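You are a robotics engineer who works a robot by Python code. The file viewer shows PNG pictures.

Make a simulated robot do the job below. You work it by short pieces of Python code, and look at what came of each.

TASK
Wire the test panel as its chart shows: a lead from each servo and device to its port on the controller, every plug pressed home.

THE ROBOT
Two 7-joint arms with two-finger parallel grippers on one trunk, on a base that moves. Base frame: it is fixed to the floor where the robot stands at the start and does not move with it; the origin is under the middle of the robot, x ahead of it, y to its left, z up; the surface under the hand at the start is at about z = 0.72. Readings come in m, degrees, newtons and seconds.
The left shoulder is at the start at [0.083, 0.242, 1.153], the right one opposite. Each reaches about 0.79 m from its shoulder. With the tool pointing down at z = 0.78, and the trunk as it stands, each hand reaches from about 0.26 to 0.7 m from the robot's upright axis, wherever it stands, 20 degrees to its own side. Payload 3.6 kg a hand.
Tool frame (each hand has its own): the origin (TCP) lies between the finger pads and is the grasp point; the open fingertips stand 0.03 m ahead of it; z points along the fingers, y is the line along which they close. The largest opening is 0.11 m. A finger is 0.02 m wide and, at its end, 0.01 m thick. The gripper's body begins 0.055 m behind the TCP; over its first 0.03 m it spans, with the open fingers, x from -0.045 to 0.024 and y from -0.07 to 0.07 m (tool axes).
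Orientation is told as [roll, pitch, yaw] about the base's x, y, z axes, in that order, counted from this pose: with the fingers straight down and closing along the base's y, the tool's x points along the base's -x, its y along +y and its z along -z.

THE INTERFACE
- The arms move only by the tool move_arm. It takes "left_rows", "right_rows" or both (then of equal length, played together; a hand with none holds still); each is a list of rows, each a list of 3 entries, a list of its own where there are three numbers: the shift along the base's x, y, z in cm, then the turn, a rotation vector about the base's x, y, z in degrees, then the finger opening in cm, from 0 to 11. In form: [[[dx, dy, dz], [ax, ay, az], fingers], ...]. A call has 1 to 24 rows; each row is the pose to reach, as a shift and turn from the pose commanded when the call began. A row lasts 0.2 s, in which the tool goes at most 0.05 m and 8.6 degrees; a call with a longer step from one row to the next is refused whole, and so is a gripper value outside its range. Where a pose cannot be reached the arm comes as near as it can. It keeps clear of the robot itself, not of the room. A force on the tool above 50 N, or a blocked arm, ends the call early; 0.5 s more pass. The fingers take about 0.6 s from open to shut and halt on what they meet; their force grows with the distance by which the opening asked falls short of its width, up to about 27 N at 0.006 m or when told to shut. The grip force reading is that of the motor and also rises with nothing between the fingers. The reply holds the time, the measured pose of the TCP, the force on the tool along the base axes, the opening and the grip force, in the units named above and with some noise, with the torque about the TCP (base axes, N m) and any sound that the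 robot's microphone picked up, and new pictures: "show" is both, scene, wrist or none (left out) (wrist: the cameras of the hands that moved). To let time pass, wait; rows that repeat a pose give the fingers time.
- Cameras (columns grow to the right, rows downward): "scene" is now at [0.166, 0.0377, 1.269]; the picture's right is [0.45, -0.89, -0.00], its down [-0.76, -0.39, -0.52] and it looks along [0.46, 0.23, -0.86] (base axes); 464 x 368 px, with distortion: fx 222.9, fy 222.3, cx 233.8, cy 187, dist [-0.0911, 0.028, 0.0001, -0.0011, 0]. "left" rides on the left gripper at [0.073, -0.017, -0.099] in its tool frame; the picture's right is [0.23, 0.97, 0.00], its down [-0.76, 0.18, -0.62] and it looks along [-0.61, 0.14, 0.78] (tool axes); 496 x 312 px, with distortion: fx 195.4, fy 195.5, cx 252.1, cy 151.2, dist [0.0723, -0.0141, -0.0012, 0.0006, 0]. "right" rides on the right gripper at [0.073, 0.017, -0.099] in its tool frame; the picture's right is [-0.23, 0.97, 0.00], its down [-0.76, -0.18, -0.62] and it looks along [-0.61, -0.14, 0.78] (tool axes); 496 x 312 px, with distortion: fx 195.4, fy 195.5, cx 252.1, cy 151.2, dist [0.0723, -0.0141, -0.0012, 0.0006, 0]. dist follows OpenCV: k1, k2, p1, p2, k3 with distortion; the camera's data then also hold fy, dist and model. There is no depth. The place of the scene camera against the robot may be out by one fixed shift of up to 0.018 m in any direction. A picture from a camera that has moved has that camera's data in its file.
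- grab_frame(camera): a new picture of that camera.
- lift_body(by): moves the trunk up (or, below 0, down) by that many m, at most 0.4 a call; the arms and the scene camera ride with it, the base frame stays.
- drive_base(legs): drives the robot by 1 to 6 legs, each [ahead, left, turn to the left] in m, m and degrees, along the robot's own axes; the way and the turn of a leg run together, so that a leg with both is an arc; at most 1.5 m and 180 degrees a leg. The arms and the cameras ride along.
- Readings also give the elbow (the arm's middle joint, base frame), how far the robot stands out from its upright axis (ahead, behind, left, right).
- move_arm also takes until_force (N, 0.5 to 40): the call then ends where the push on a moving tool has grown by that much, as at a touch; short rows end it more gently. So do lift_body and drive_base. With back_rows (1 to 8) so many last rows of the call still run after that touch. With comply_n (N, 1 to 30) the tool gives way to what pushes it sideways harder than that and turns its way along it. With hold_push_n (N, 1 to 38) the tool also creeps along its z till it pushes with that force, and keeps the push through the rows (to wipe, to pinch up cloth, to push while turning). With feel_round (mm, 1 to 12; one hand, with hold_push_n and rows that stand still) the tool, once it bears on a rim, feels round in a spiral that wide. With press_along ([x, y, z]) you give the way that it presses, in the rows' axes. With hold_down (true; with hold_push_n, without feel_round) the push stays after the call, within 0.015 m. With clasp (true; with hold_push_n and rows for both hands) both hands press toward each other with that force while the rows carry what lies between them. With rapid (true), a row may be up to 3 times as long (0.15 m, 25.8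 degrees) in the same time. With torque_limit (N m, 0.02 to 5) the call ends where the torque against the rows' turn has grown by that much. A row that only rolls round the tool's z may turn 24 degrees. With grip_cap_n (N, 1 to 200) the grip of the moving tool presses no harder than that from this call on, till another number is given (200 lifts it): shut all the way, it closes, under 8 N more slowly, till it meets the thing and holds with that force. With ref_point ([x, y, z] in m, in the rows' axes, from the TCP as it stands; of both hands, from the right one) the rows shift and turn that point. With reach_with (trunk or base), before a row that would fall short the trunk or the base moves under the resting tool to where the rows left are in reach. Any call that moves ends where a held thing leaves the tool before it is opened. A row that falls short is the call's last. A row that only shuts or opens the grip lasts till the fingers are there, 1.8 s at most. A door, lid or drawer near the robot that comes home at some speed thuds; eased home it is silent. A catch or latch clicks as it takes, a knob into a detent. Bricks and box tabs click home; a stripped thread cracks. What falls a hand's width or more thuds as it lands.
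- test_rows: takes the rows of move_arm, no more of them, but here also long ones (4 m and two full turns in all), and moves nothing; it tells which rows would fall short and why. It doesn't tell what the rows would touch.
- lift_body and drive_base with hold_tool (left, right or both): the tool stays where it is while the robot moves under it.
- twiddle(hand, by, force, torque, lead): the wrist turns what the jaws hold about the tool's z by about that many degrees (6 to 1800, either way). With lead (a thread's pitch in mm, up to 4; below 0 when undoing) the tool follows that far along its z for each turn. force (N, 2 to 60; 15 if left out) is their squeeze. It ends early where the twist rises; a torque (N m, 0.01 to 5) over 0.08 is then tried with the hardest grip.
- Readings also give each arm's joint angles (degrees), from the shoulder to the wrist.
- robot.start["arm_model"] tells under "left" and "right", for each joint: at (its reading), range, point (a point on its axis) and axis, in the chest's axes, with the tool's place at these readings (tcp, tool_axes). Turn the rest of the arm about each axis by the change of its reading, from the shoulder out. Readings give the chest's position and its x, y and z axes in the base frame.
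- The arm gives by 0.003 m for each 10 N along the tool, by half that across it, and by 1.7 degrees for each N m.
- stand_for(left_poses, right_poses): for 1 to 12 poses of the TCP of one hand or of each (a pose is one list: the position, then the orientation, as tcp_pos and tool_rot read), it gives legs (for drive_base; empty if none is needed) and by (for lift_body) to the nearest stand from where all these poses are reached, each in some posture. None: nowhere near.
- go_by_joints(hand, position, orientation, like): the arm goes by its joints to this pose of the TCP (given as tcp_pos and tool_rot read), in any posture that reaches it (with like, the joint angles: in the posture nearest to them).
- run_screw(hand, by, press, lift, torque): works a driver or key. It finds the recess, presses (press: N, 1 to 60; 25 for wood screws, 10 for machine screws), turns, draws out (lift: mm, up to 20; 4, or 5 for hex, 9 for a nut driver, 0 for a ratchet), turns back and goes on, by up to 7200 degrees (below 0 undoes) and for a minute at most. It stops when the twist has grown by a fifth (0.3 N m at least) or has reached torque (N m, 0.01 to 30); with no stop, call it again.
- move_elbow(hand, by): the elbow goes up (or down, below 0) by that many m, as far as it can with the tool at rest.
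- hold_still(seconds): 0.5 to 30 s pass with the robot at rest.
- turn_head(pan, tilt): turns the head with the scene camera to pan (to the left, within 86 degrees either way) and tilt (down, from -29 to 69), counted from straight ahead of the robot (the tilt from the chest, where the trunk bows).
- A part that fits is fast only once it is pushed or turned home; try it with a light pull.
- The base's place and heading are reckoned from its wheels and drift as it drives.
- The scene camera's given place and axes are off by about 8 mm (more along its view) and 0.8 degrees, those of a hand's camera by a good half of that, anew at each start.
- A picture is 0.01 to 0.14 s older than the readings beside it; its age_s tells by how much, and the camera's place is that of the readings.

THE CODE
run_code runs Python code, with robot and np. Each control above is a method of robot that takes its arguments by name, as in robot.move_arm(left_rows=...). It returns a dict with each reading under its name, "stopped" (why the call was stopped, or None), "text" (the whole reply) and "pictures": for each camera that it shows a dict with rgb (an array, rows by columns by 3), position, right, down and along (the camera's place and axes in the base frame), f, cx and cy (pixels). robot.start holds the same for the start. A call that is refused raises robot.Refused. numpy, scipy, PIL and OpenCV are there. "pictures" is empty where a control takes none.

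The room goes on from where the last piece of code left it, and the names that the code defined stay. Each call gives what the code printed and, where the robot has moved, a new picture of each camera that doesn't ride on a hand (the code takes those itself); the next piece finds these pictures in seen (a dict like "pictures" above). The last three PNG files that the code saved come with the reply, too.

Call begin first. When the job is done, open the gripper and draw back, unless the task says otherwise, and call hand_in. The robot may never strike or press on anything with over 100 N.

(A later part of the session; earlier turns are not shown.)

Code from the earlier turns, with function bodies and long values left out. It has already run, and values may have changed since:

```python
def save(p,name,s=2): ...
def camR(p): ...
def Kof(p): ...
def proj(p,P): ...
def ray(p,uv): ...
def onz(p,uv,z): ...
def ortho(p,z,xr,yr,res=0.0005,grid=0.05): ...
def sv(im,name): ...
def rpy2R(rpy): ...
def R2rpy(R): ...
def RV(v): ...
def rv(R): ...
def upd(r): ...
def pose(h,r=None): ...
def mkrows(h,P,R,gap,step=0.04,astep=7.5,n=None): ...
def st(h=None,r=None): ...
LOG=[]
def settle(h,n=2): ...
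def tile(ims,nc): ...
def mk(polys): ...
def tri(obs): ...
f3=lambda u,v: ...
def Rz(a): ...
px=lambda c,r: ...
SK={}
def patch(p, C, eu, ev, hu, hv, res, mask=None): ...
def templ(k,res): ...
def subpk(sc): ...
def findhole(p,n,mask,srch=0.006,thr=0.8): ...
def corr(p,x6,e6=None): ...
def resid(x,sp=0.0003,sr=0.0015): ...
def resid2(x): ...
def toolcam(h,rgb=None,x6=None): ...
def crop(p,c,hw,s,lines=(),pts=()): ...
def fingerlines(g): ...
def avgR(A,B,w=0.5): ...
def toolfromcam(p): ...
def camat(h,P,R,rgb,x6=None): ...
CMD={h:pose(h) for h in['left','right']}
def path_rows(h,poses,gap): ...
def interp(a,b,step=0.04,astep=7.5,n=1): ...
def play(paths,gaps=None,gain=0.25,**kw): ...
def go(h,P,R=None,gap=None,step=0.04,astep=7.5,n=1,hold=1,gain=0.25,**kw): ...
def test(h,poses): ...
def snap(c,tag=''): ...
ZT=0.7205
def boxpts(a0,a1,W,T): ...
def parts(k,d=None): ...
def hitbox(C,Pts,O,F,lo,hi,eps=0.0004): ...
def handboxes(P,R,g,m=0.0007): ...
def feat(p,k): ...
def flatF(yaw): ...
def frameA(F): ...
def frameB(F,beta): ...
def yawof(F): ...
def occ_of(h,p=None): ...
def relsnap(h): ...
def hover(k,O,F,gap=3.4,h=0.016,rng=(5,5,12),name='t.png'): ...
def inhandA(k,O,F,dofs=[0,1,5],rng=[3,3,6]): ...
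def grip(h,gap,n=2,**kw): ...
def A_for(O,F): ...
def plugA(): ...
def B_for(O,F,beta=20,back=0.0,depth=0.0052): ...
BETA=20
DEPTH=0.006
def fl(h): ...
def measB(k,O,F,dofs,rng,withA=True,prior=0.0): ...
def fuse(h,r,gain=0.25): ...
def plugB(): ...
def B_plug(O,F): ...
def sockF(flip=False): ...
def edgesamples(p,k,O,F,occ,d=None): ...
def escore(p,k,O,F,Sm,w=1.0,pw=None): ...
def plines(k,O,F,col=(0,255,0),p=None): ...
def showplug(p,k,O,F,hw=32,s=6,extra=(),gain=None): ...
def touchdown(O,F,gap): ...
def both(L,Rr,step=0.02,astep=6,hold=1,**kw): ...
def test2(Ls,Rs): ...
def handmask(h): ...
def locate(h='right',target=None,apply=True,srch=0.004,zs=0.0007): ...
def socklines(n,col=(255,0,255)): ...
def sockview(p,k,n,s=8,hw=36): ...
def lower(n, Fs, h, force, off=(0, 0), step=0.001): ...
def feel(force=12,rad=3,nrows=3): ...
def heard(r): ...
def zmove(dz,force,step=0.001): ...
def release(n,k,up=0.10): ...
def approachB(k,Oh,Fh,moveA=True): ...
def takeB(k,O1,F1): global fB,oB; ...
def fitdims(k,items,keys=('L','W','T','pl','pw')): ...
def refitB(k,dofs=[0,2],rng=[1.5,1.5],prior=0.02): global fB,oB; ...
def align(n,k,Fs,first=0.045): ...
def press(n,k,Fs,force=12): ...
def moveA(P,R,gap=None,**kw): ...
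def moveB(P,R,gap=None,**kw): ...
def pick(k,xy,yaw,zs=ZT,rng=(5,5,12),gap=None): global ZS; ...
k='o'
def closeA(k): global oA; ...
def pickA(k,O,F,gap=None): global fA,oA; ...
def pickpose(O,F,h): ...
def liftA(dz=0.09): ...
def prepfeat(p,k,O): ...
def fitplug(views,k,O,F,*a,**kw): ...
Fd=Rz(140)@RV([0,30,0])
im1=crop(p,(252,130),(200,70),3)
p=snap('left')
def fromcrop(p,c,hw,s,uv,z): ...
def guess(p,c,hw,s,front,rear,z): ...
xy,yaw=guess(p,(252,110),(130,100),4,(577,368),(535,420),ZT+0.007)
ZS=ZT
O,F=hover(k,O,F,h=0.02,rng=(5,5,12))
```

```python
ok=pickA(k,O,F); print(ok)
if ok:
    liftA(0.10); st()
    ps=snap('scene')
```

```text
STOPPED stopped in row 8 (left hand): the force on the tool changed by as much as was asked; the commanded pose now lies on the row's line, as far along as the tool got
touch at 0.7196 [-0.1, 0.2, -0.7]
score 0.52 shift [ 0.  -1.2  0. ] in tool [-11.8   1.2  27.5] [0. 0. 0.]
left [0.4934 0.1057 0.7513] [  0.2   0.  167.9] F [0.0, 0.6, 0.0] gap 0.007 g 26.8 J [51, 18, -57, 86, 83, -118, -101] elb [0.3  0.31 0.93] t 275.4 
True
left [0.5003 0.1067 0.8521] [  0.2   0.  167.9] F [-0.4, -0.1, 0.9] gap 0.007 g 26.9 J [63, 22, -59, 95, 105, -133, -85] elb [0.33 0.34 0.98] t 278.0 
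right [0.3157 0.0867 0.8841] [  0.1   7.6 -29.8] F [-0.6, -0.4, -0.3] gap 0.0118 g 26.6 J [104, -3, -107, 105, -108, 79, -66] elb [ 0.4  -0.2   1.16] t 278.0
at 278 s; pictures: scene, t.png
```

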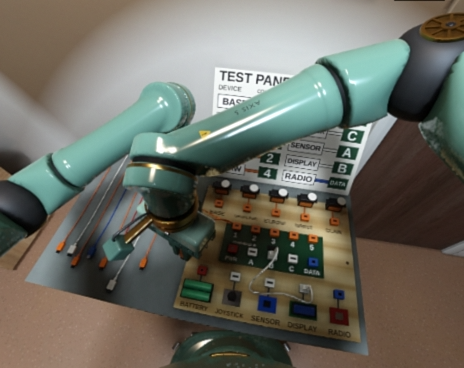

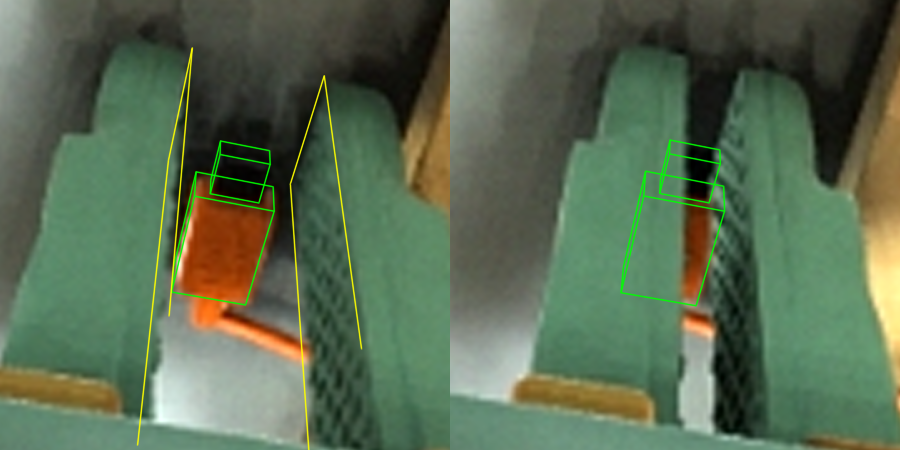

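```python
def both2(L,Rr,**kw):
    n=max(len(interp(CMD['left'],L,0.15,25)),len(interp(CMD['right'],Rr,0.15,25)))
    t=test2(interp(CMD['left'],L,0.15,25,n),interp(CMD['right'],Rr,0.15,25,n))
    if 'every row' not in t: print(t); raise RuntimeError('short')
    return both(L,Rr,**kw)
def look(name='s.png'):
    ps=snap('scene'); sv(crop(ps,(265,250),(130,100),5),name); return ps
n='4'; Fs=sockF(False)
both2(A_for(np.array([0.47,0.14,0.92]),Rz(45)@RV([0,5,0])),B_plug(np.array([0.37,-0.03,0.91]),Rz(160)@RV([0,75,0])),hold=0)
both2(A_for(np.array([0.42,0.05,0.90]),Rz(85)@RV([0,15,0])),B_plug(SK[n]+[0.01,0,0.11],Fs)); st()
align(n,k,Fs); look()
```

```text
left [0.4227 0.0672 0.9217] [ -0.1 -15.1 -94.9] F [-0.3, 1.0, 0.1] gap 0.007 g 27.1 J [77, 33, -72, 116, 113, -107, 18] elb [0.34 0.39 1.05] t 282.8 
right [ 0.3987 -0.155   0.8942] [  0.2 -17.6  -9.9] F [-0.5, 0.3, -0.6] gap 0.0118 g 26.9 J [122, 32, -130, 135, -136, 75, -84] elb [ 0.35 -0.39  1.23] t 282.8 
refit [ 0.3 -0.5] score 0.59
holes {'BASE': [1.1, 0.2], 'SHOULDER': [1.2, 0.8], 'ELBOW': [1.7, 0.6], 'CLAW': [1.6, 0.1], '1': [1.1, 0.8], '2': [1.1, 0.9], '3': [1.4, 0.6], '4': [1.5, 0.7], '5': [1.5, 0.3], 'C': [1.3, 0.4], 'DATA': [1.4, 0.2]} corr [-1.2 -0.4 -0.4]
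holes {'SHOULDER': [-1.4, -0.5], 'ELBOW': [-0.8, -0.4], 'CLAW': [-0.4, -0.7], '1': [-1.4, -0.8], '2': [-1.2, -0.6], '3': [-0.9, -0.6], '5': [-0.4, -0.7], 'C': [-0.7, -0.7], 'DATA': [-0.5, -0.8]} corr [ 0.9  0.4 -0.1]
right [ 0.39   -0.1525  0.7986] [  0.2 -17.6  -9.9] F [0.6, 0.0, 0.3] gap 0.0118 g 26.9 J [107, 27, -136, 128, -153, 74, -74] elb [ 0.37 -0.37  1.16] t 286.0
at 286 s; pictures: scene, t.png, s.png
```

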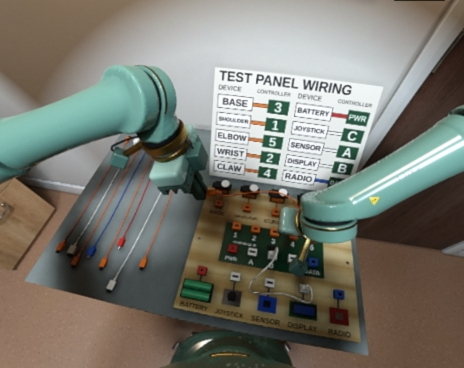

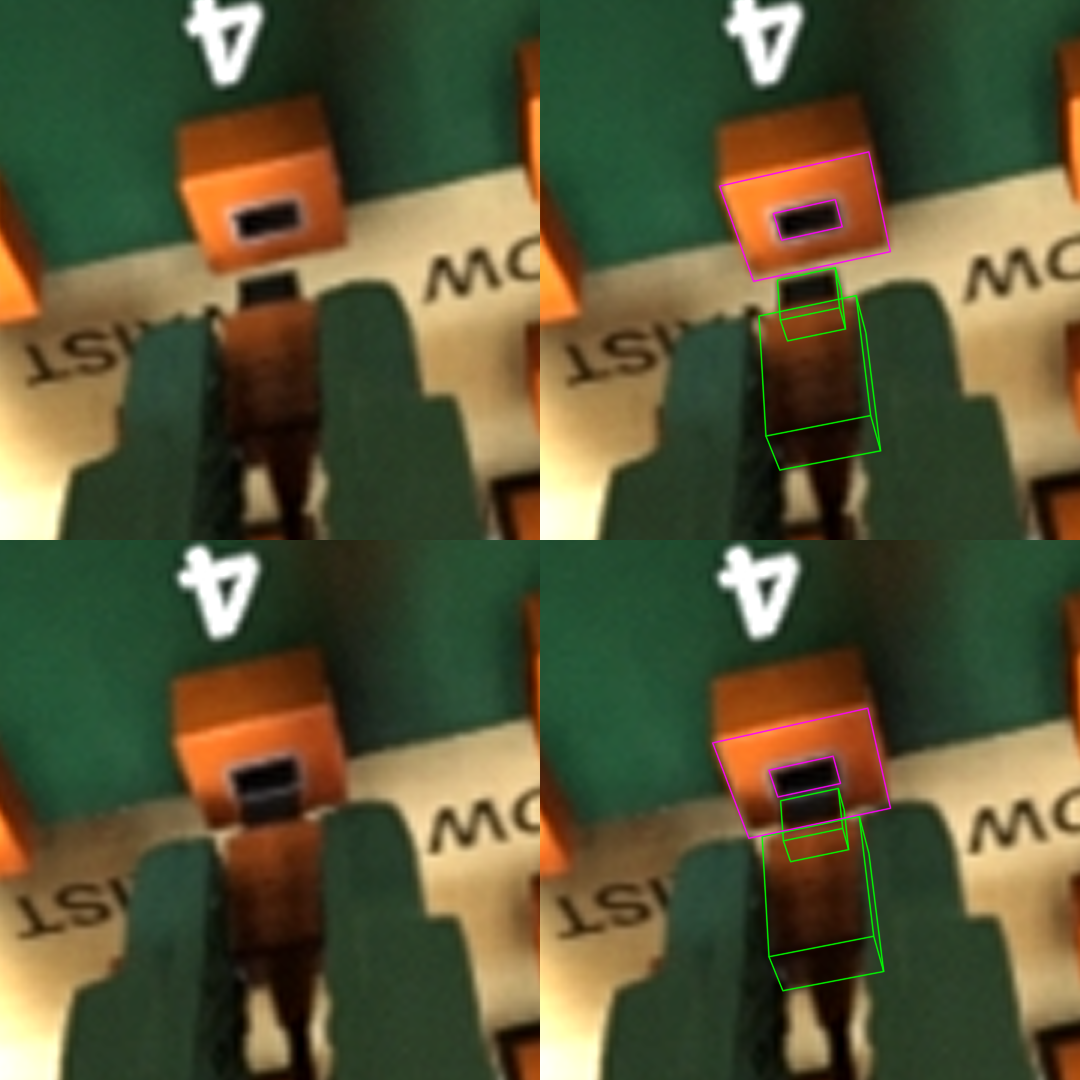

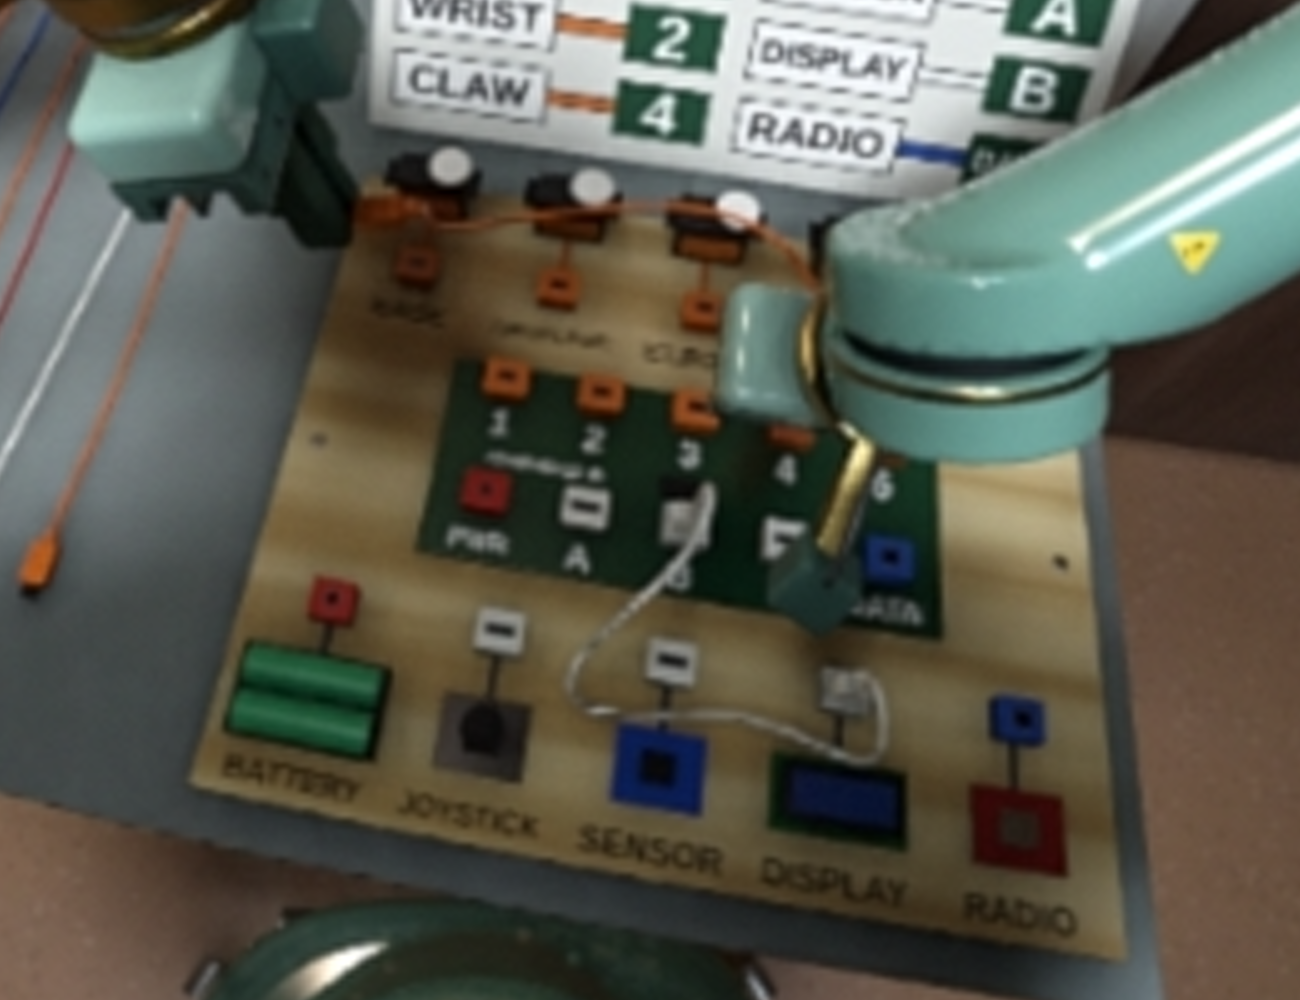

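```python
_press=press
def press(n,k,Fs,force=12):
    P,R=B_plug(SK[n]+[0,0,0.0108],Fs); P=CMD['right'][0]+(P-CMD['right'][0])*np.array([0.7,0.7,1]); go('right',P,R,hold=1,gain=0)
    return _press(n,k,Fs,force)
ok=press(n,k,Fs)
if ok:
    im=release(n,k); sv(im,'r.png'); st(); look()
```

```text
STOPPED stopped in row 7 (right hand): the force on the tool changed by as much as was asked; the commanded pose now lies on the row's line, as far along as the tool got
height of face over socket 5.2 meas 6.0 F [2.2, -0.1, -0.4] []
[]
moved [-0.8  0.7 -7.2] turn [-0.3 -0.1 -0.1] F [-1.9, -1.4, 2.1] t 291.4
['the right tool went since the first touch: [0.0002, 0.0003, -0.0045]', 'heard: snap', 'stopped in row 3 (right hand): it sank and bears again, or is held from two sides; the commanded pose is now the measured one']
face over socket -2.0 snap True
dz asked -6.0 went 0.0 stopped F [-1.8, -1.5, 1.8] []
dz asked 5.0 went 0.1 stopped F [0.1, 0.4, 1.3] []
HOME
right [ 0.3905 -0.1529  0.7848] [ -0.4 -17.7  -9.8] F [0.5, 0.3, 1.3] gap 0.027 g 0.0 J [105, 26, -136, 126, -154, 73, -74] elb [ 0.37 -0.36  1.15] t 294.9 
left [0.4229 0.0672 0.9218] [ -0.2 -15.  -94.9] F [0.0, 0.1, -0.4] gap 0.007 g 27.4 J [77, 33, -72, 116, 113, -107, 18] elb [0.34 0.39 1.05] t 300.5 
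right [ 0.3795 -0.1505  0.9184] [ -0.4 -17.6  -9.8] F [0.7, -0.4, -0.1] gap 0.027 g 0.1 J [125, 32, -128, 139, -134, 79, -83] elb [ 0.34 -0.39  1.25] t 300.5
at 301 s; pictures: scene, t.png, r.png, s.png
```

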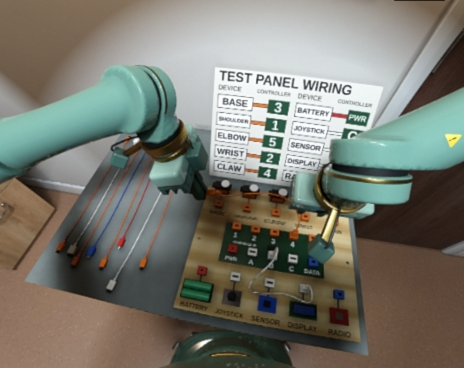

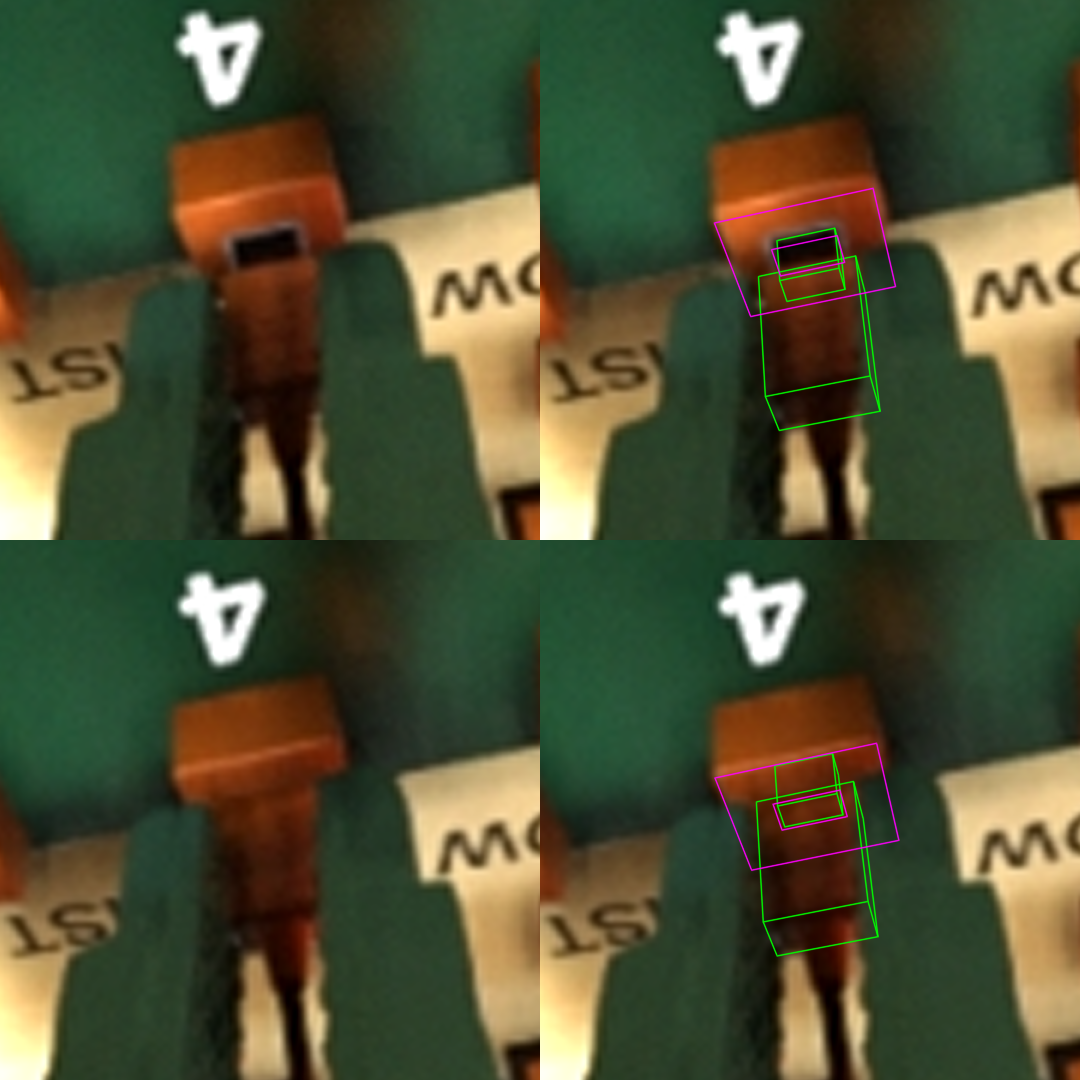

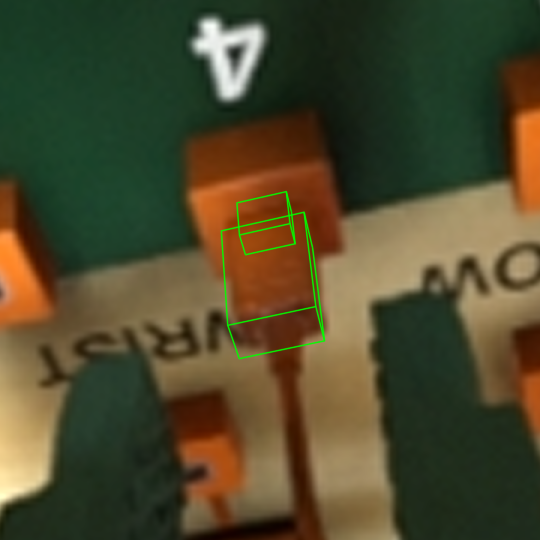

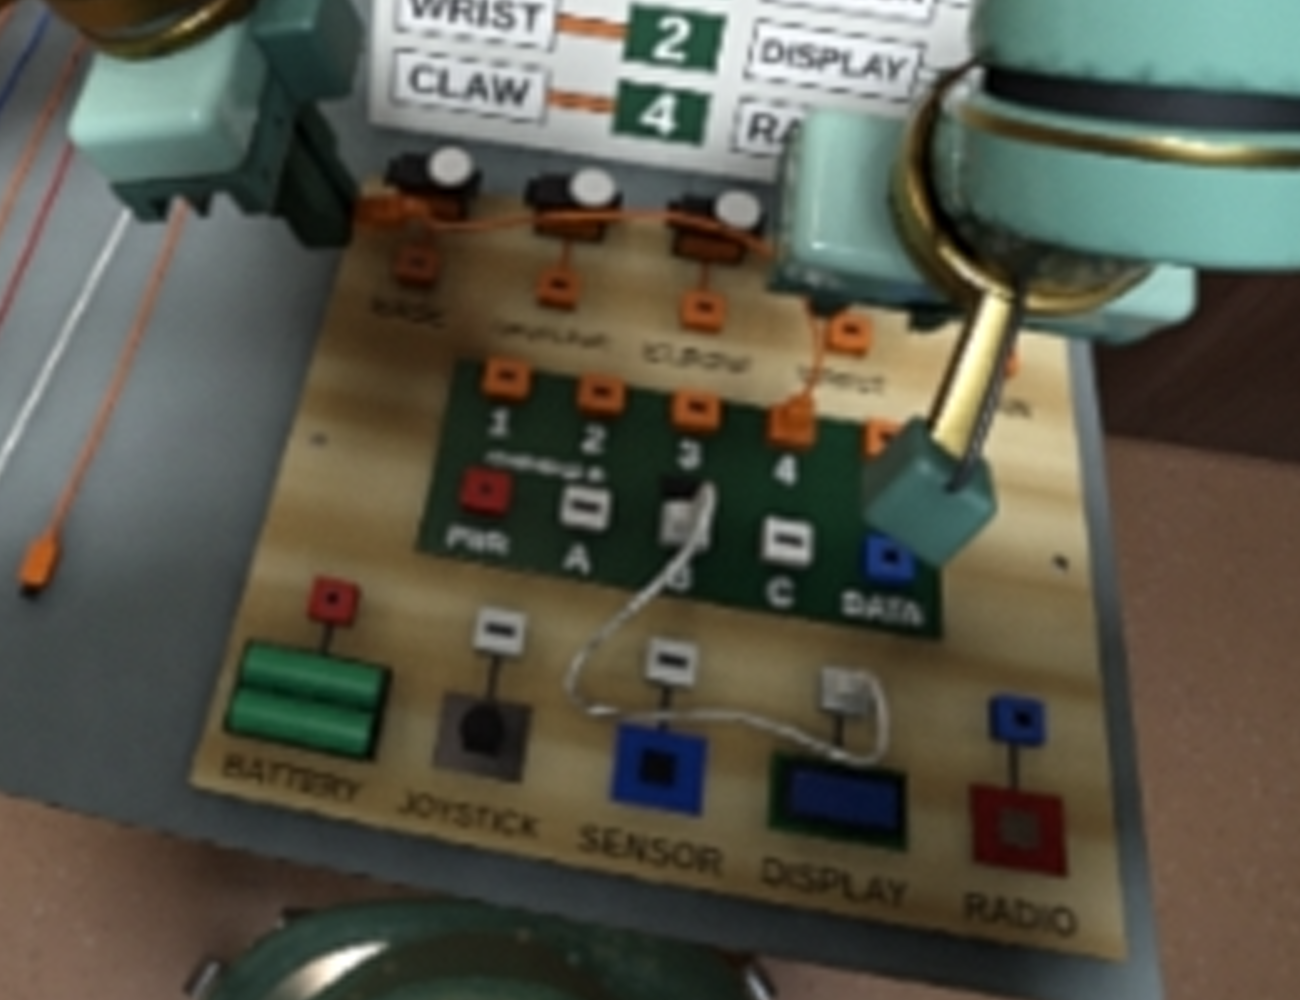

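```python
moveB([0.42,-0.12,0.96],rpy2R([0,30,-70]),gap=3.6,hold=0)
res=approachB(k,np.array([0.41,0.05,0.90]),Rz(90)@RV([0,20,0])); st()
```

```text
score 0.47 shift [-1.3  0.3 -1.9  3.2] in tool [-0.7 -0.7 55.2] [ 0.1  3.2 -0. ]
left [0.411  0.0686 0.9203] [  0.2 -20.2 -90.2] F [0.0, 0.2, 0.7] gap 0.007 g 27.0 J [73, 36, -69, 121, 108, -102, 20] elb [0.32 0.4  1.04] t 306.7 
right [0.4124 0.0064 0.9347] [ -0.2  49.8 -89.8] F [0.2, 0.6, 0.9] gap 0.0359 g 0.1 J [95, 38, -102, 119, -97, 35, -26] elb [ 0.34 -0.41  1.12] t 306.7
at 307 s; pictures: scene, t.png
```

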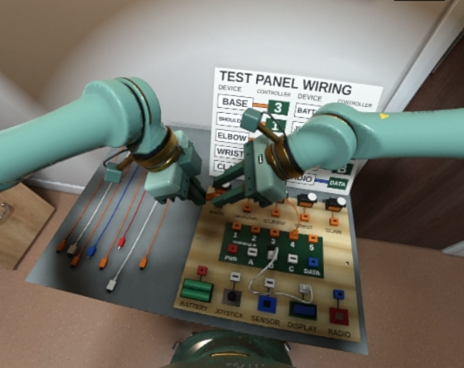

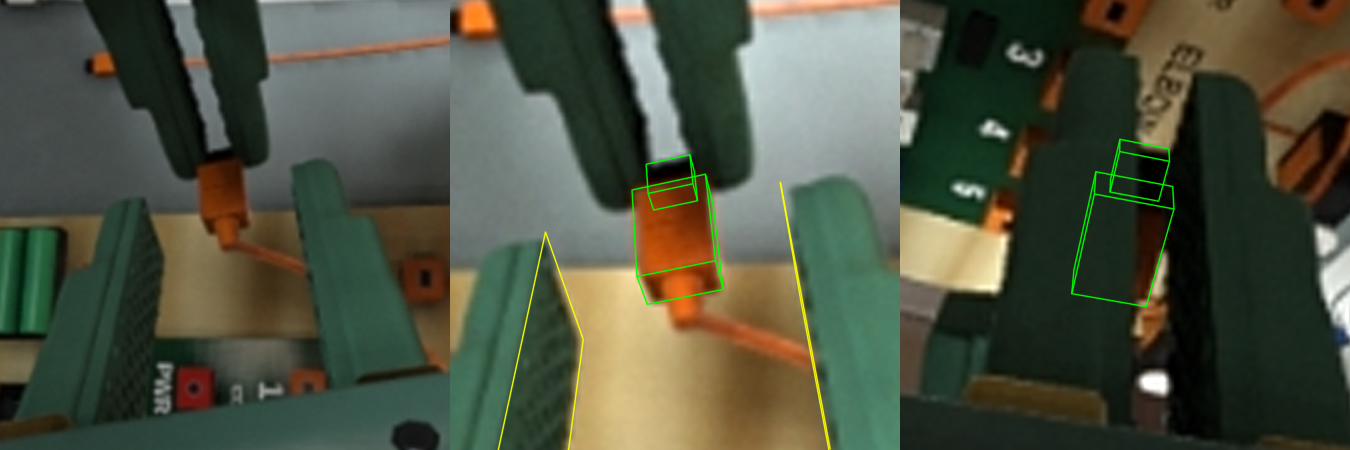

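```python
def approachB(k,Oh,Fh,moveA_=True):
    if moveA_: moveA(*A_for(Oh,Fh),step=0.02,astep=6)
    O,F=plugA(); PB,RB=B_for(O,F,BETA,0.035,DEPTH); PB=PB+F[:,2]*0.025; P2=B_for(O,F,BETA,0.014,DEPTH)[0]
    t=test('right',[(PB,RB),B_for(O,F,BETA,0.0,DEPTH)])
    if 'every row' not in t: print(t); return None
    go('right',PB,RB,gap=3.2,step=0.03,hold=0); go('right',P2+F[:,2]*0.02,RB,step=0.015,hold=0)
    go('right',P2,RB,step=0.008,hold=2)
    O1,F1,im1=measB(k,O,F,[0,1,2,4],[2,3,2,6],prior=0.02)
    p=LOG[-1]; im0=crop(p,(252,135),(75,75),3); pa=relsnap('left')
    sv(np.hstack([im0,im1,showplug(pa,k,O1,F1,45,5)]),'t.png'); return O1,F1
print(takeB(k,*res)); st()
```

```text
score 0.45 shift [ 0.9 -0.2  0.4] in tool [ 2.7  0.2 40.4] [-0.   3.2  0. ]
right [0.4114 0.0186 0.92  ] [ -0.4  49.7 -90.3] F [-1.1, -0.6, -0.2] gap 0.0118 g 27.1 J [93, 36, -103, 117, -102, 33, -21] elb [ 0.35 -0.4   1.11] t 309.2 
left [0.4113 0.0688 0.9202] [  0.2 -20.2 -90.1] F [0.2, -0.3, 0.7] gap 0.0499 g 0.1 J [73, 36, -69, 121, 108, -102, 20] elb [0.32 0.4  1.04] t 310.4 
in B [ 2.3  0.  35.9] beta 16.6 score 0.57
True
left [0.4102 0.1079 0.9381] [  0.3 -20.2 -90.1] F [0.5, 0.9, 0.6] gap 0.0499 g 0.1 J [74, 44, -67, 124, 114, -102, 17] elb [0.31 0.44 1.06] t 311.5 
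right [0.4111 0.0186 0.9195] [ -0.4  49.7 -90.3] F [0.4, 0.1, -0.1] gap 0.0118 g 26.8 J [93, 36, -103, 117, -102, 33, -21] elb [ 0.35 -0.4   1.11] t 311.5
at 311 s; pictures: scene, t.png
```

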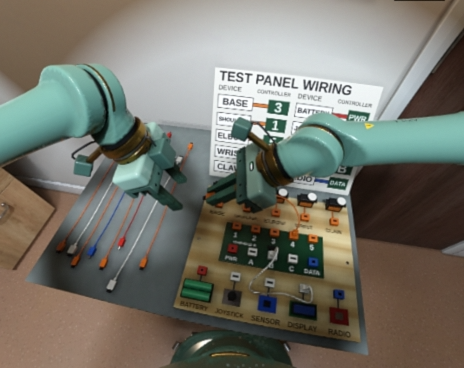

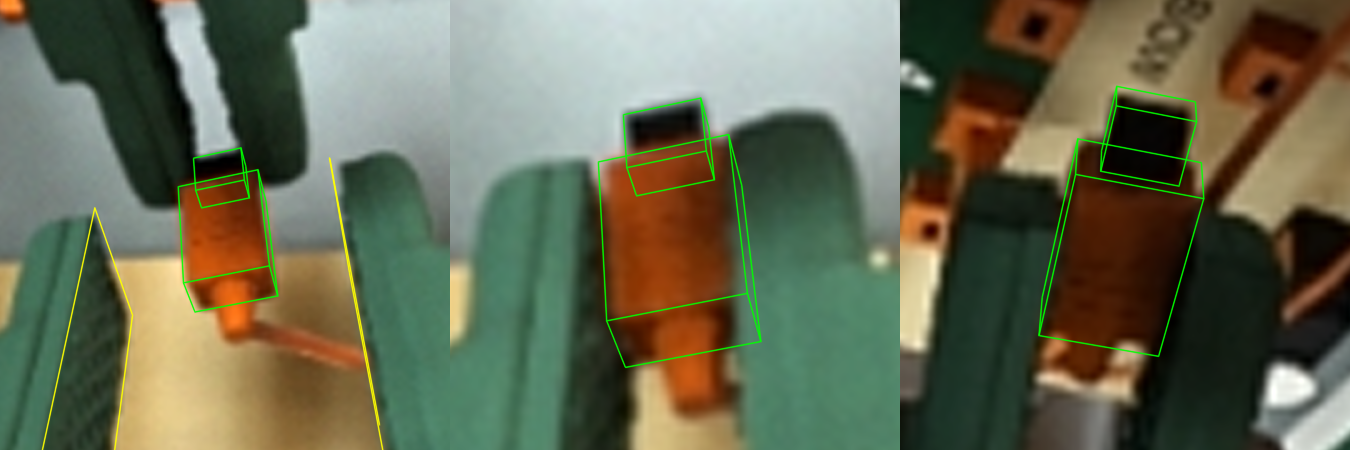

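```python
n='CLAW'; Fs=sockF(False)
moveA([0.42,0.27,0.93],rpy2R([0,-10,-90]),gap=6,hold=0)
moveB(*B_plug(np.array([0.46,-0.12,0.98]),Rz(120)@RV([0,50,0])),step=0.025,astep=6,hold=0)
moveB(*B_plug(np.array([0.46,-0.30,0.96]),Rz(165)@RV([0,80,0])),step=0.025,astep=6,hold=0)
moveB(*B_plug(np.array([0.44,-0.42,0.86]),Fs),step=0.025,astep=6); st('right')
ps=snap('scene'); sv(crop(ps,(310,250),(130,100),5),'s.png')
```

```text
right [ 0.4339 -0.4185  0.8949] [ -0.1 -16.4  -9.9] F [0.0, 0.2, 0.9] gap 0.0118 g 27.4 J [129, 86, -132, 122, -131, 79, -152] elb [ 0.13 -0.55  1.14] t 319.3
at 319 s; pictures: scene, s.png
```

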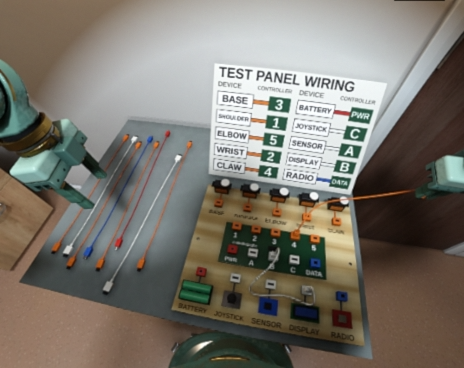

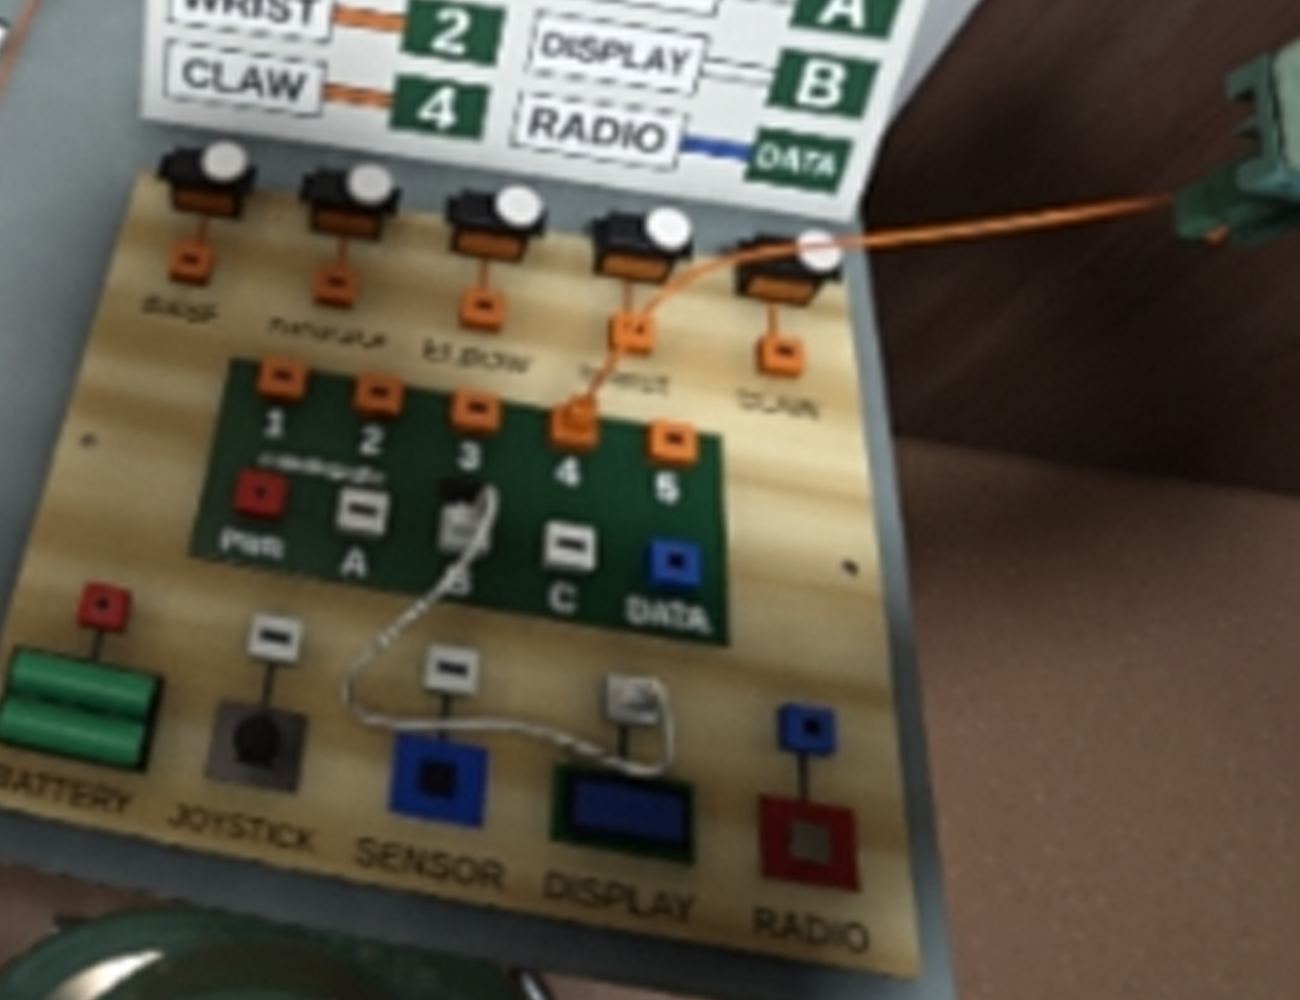

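```python
moveB(*B_plug(np.array([0.41,-0.40,0.80]),Fs),step=0.02,hold=0)
moveB(*B_plug(np.array([0.415,-0.32,0.795]),Fs),step=0.02,hold=0)
align(n,k,Fs); ps=snap('scene'); sv(crop(ps,(310,250),(130,100),5),'s.png')
```

```text
refit [ 0.4 -0. ] score 0.51
holes {'ELBOW': [1.7, 2.3], 'WRIST': [1.1, 1.3], 'CLAW': [0.6, 0.6]} corr [-0.2 -0.7 -0.8]
holes {'ELBOW': [1.3, 0.3], 'WRIST': [0.4, 0.2]} corr [-0.9 -0.1  0.2]
right [ 0.429  -0.2685  0.794 ] [ -0.1 -16.9  -9.6] F [0.2, -0.1, 1.3] gap 0.0118 g 27.1 J [100, 58, -123, 126, -152, 74, -109] elb [ 0.27 -0.49  1.11] t 324.9
at 325 s; pictures: scene, t.png, s.png
```

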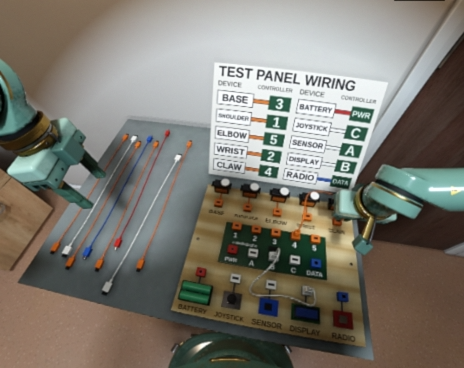

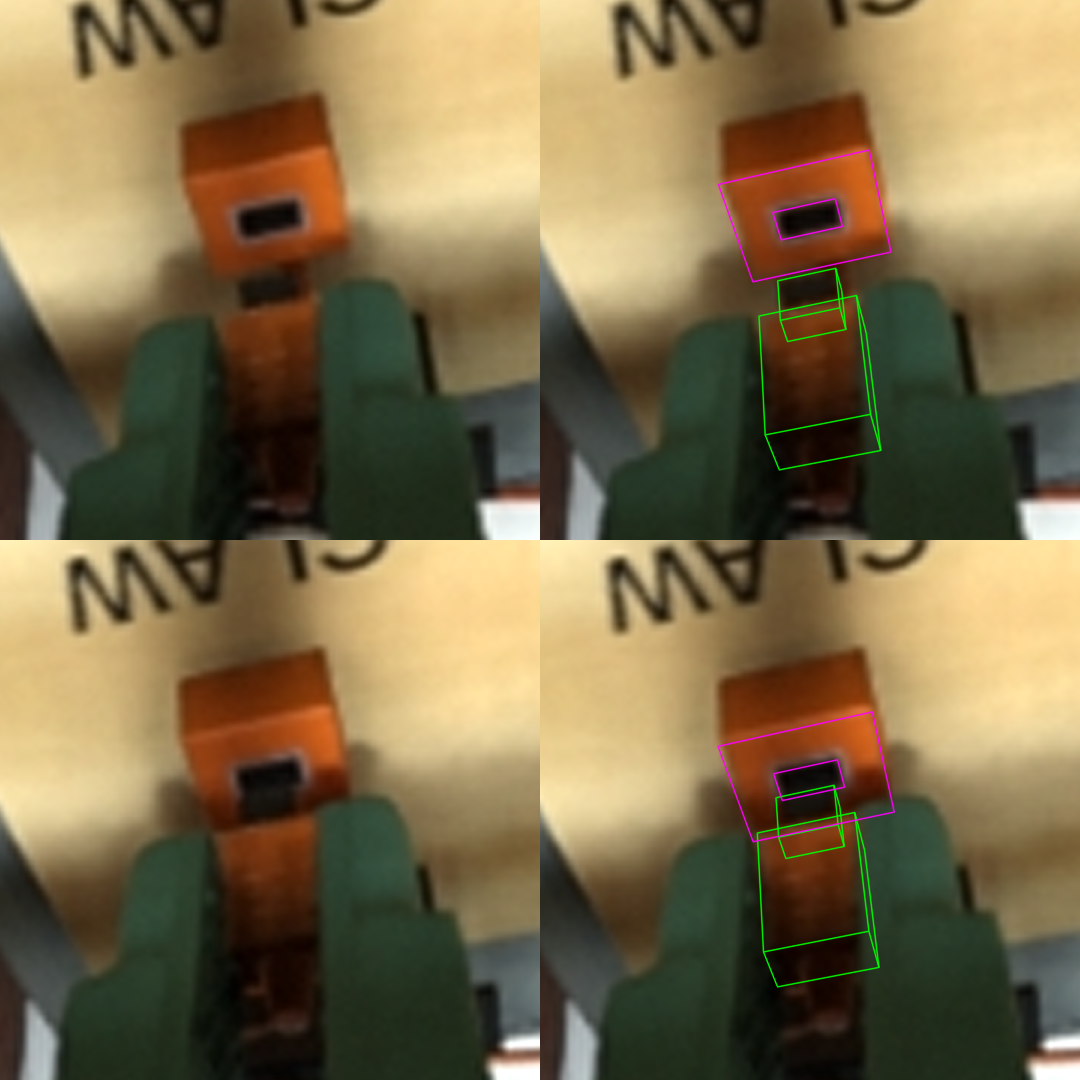

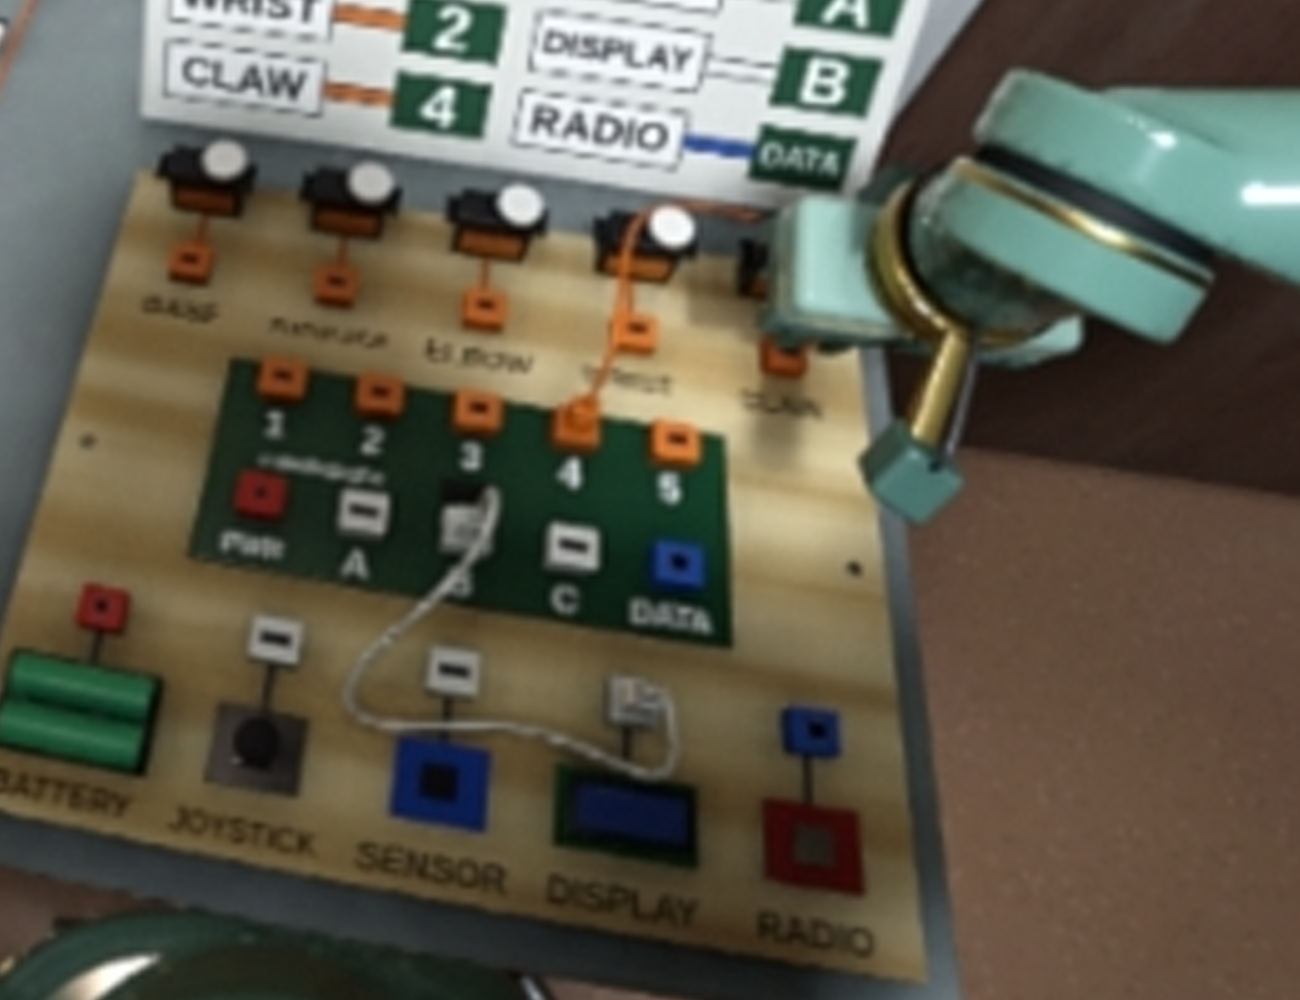

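```python
ok=press(n,k,Fs)
if ok:
    im=release(n,k); sv(im,'r.png'); moveB([0.44,-0.20,0.90],rpy2R([0,10,-10]),gap=8); st()
    p=snap('right'); sv(crop(p,(252,100),(200,100),3.5),'s.png')
```

```text
STOPPED stopped in row 8 (right hand): the force on the tool changed by as much as was asked; the commanded pose now lies on the row's line, as far along as the tool got
height of face over socket 4.9 meas 6.2 F [2.1, -0.6, -0.3] []
[]
moved [-0.4  0.9 -6. ] turn [-0.4 -0.3 -0. ] F [-0.4, -1.1, 1.9] t 331.0
['the right tool went since the first touch: [0.0, 0.0003, -0.0041]', 'heard: snap', 'stopped in row 3 (right hand): it sank and bears again, or is held from two sides; the commanded pose is now the measured one']
face over socket -1.1 snap True
dz asked -6.0 went 0.0 stopped F [-1.5, -0.9, 1.7] []
dz asked 5.0 went 0.1 stopped F [-1.8, 0.5, -2.3] []
HOME
right [ 0.4317 -0.2703  0.7802] [ -0.5 -17.   -9.6] F [-0.2, 0.7, -0.6] gap 0.0271 g 0.1 J [98, 57, -123, 124, -153, 73, -108] elb [ 0.27 -0.49  1.1 ] t 334.6 
left [0.4199 0.2707 0.9299] [ -0.2 -10.2 -90.1] F [-0.3, -0.2, 0.3] gap 0.06 g 0.0 J [75, 66, -63, 123, 124, -109, -1] elb [0.23 0.52 1.08] t 341.8 
right [ 0.4421 -0.2004  0.9015] [-0.2  9.8 -9.7] F [0.2, 0.5, -0.8] gap 0.0804 g 0.0 J [111, 45, -110, 111, -107, 93, -136] elb [ 0.33 -0.44  1.16] t 341.8
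at 342 s; pictures: scene, t.png, r.png, s.png
```

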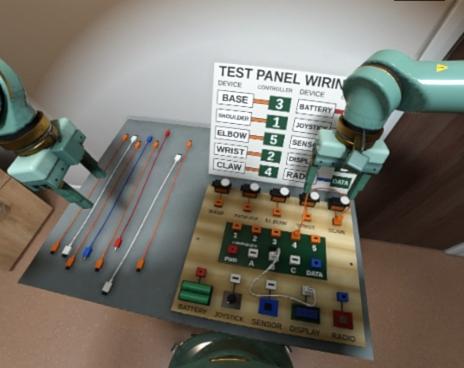

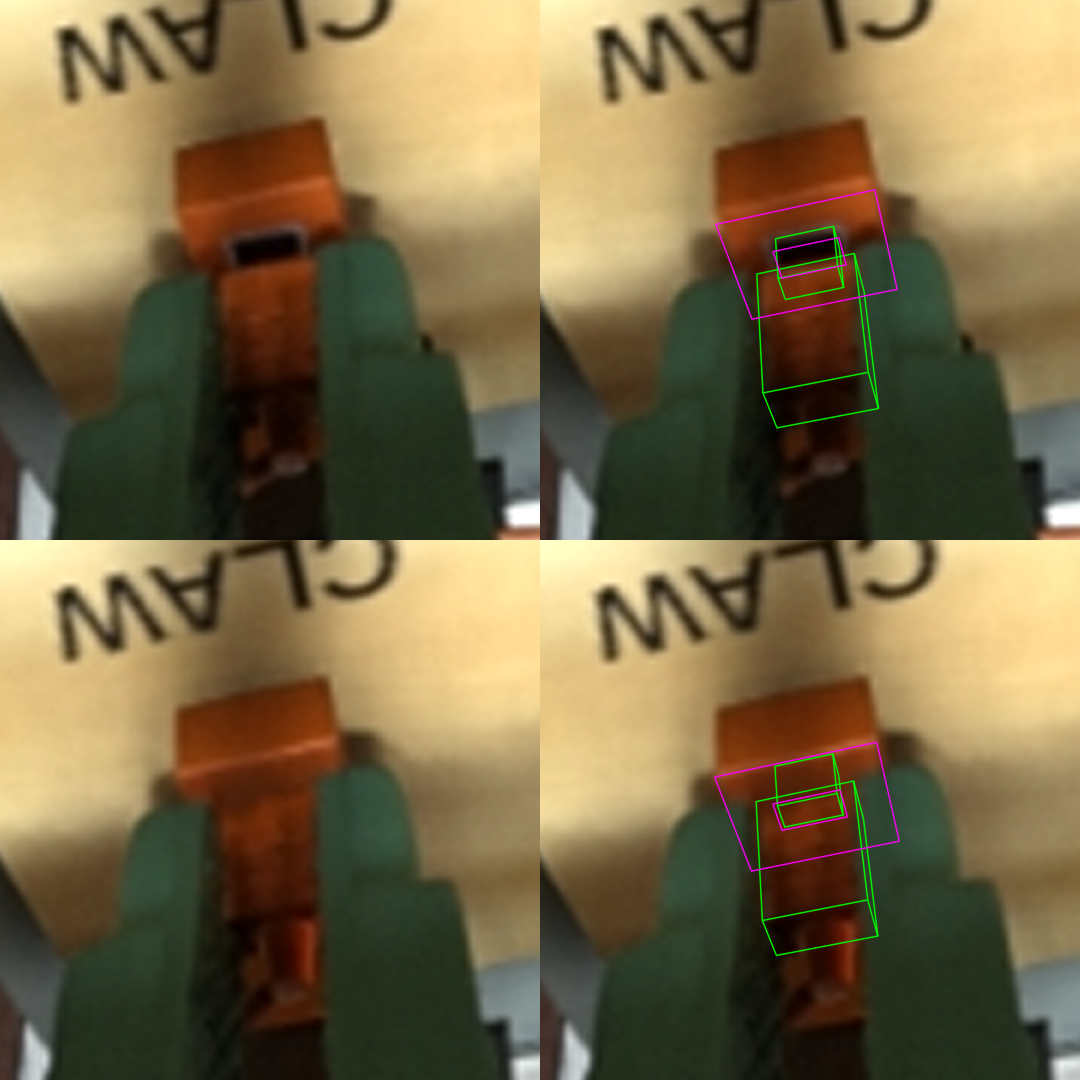

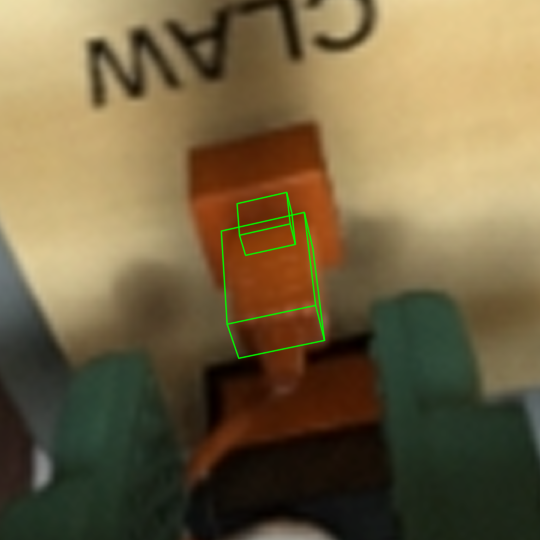

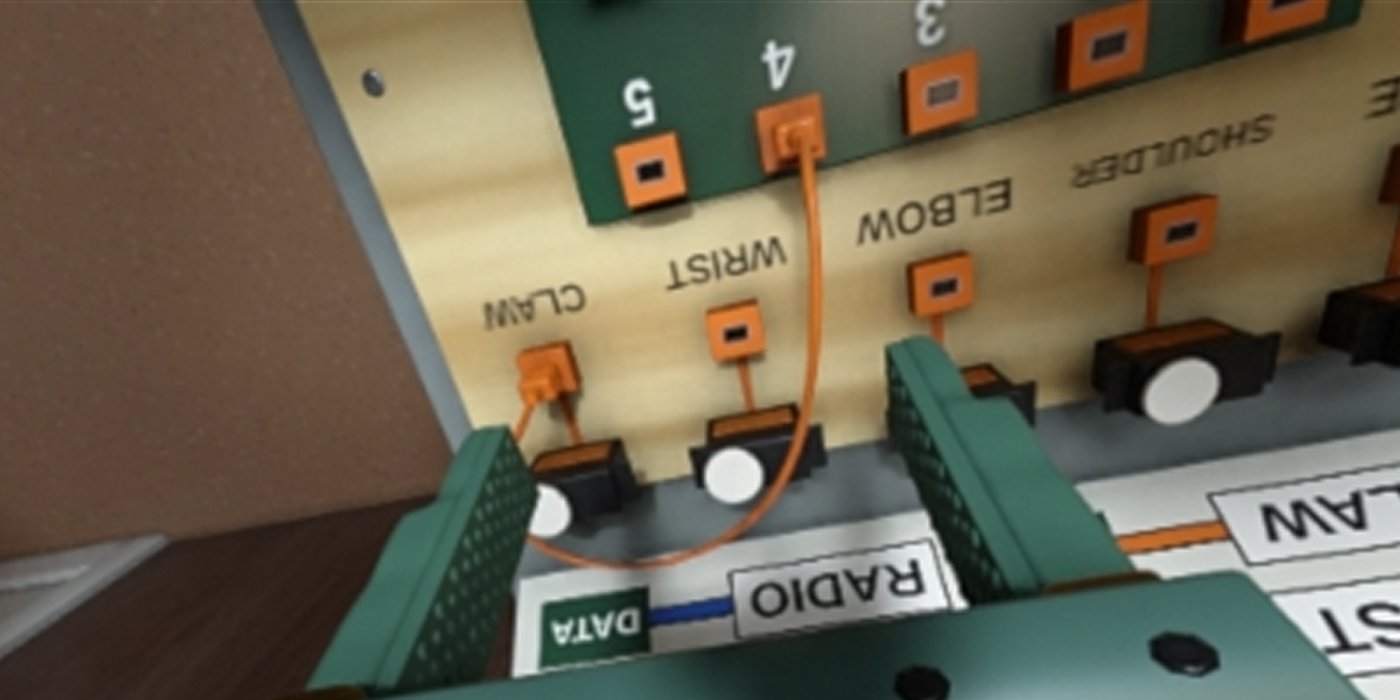

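```python
k='o'
moveB([0.39,-0.10,0.97],rpy2R([0,40,-85]),gap=3.2,hold=0)
ok=pick(k,(0.3195,0.2158),171); print(ok)
if ok:
    import shutil; shutil.copy('t.png','l.png')
    liftA(); res=approachB(k,np.array([0.36,0.15,0.87]),Rz(105)@RV([0,12,0])); st()
```

```text
plug [0.3215 0.2154 0.724 ] 169.9 score 0.56 shift [-2.   0.3 -1.1]
STOPPED stopped in row 9 (left hand): the force on the tool changed by as much as was asked; the commanded pose now lies on the row's line, as far along as the tool got
touch at 0.7195 [-0.8, -0.4, 1.2]
score 0.49 shift [ 1.7  1.1 -0.4] in tool [-10.1  -1.   27.5] [ 0.   0.  -0.4]
score 0.53 shift [-0.1  0.4 -1. ] in tool [-11.9  -0.2  27.5] [-0.  0. -1.]
left [0.3085 0.2161 0.7524] [  0.    0.2 -10.8] F [0.3, 0.4, -0.3] gap 0.0069 g 27.1 J [55, 57, -85, 133, 80, -100, 97] elb [0.23 0.49 1.  ] t 353.0 
True
score 0.53 shift [-0.3 -0.8 -0.8  2.8] in tool [ 0.9  0.6 49.6] [ 0.1  2.8 -0. ]
left [0.3572 0.166  0.8919] [ -0.1 -12.1 -74.8] F [-0.9, 1.1, -0.2] gap 0.0069 g 26.7 J [71, 55, -70, 139, 107, -105, 39] elb [0.27 0.48 1.04] t 362.1 
right [0.3727 0.1088 0.8939] [ -0.4  57.9 -75. ] F [-1.0, 0.4, -0.1] gap 0.0317 g 0.0 J [78, 22, -90, 107, -94, 41, -46] elb [ 0.37 -0.33  1.02] t 362.1
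at 362 s; pictures: scene, r.png, l.png, t.png
```

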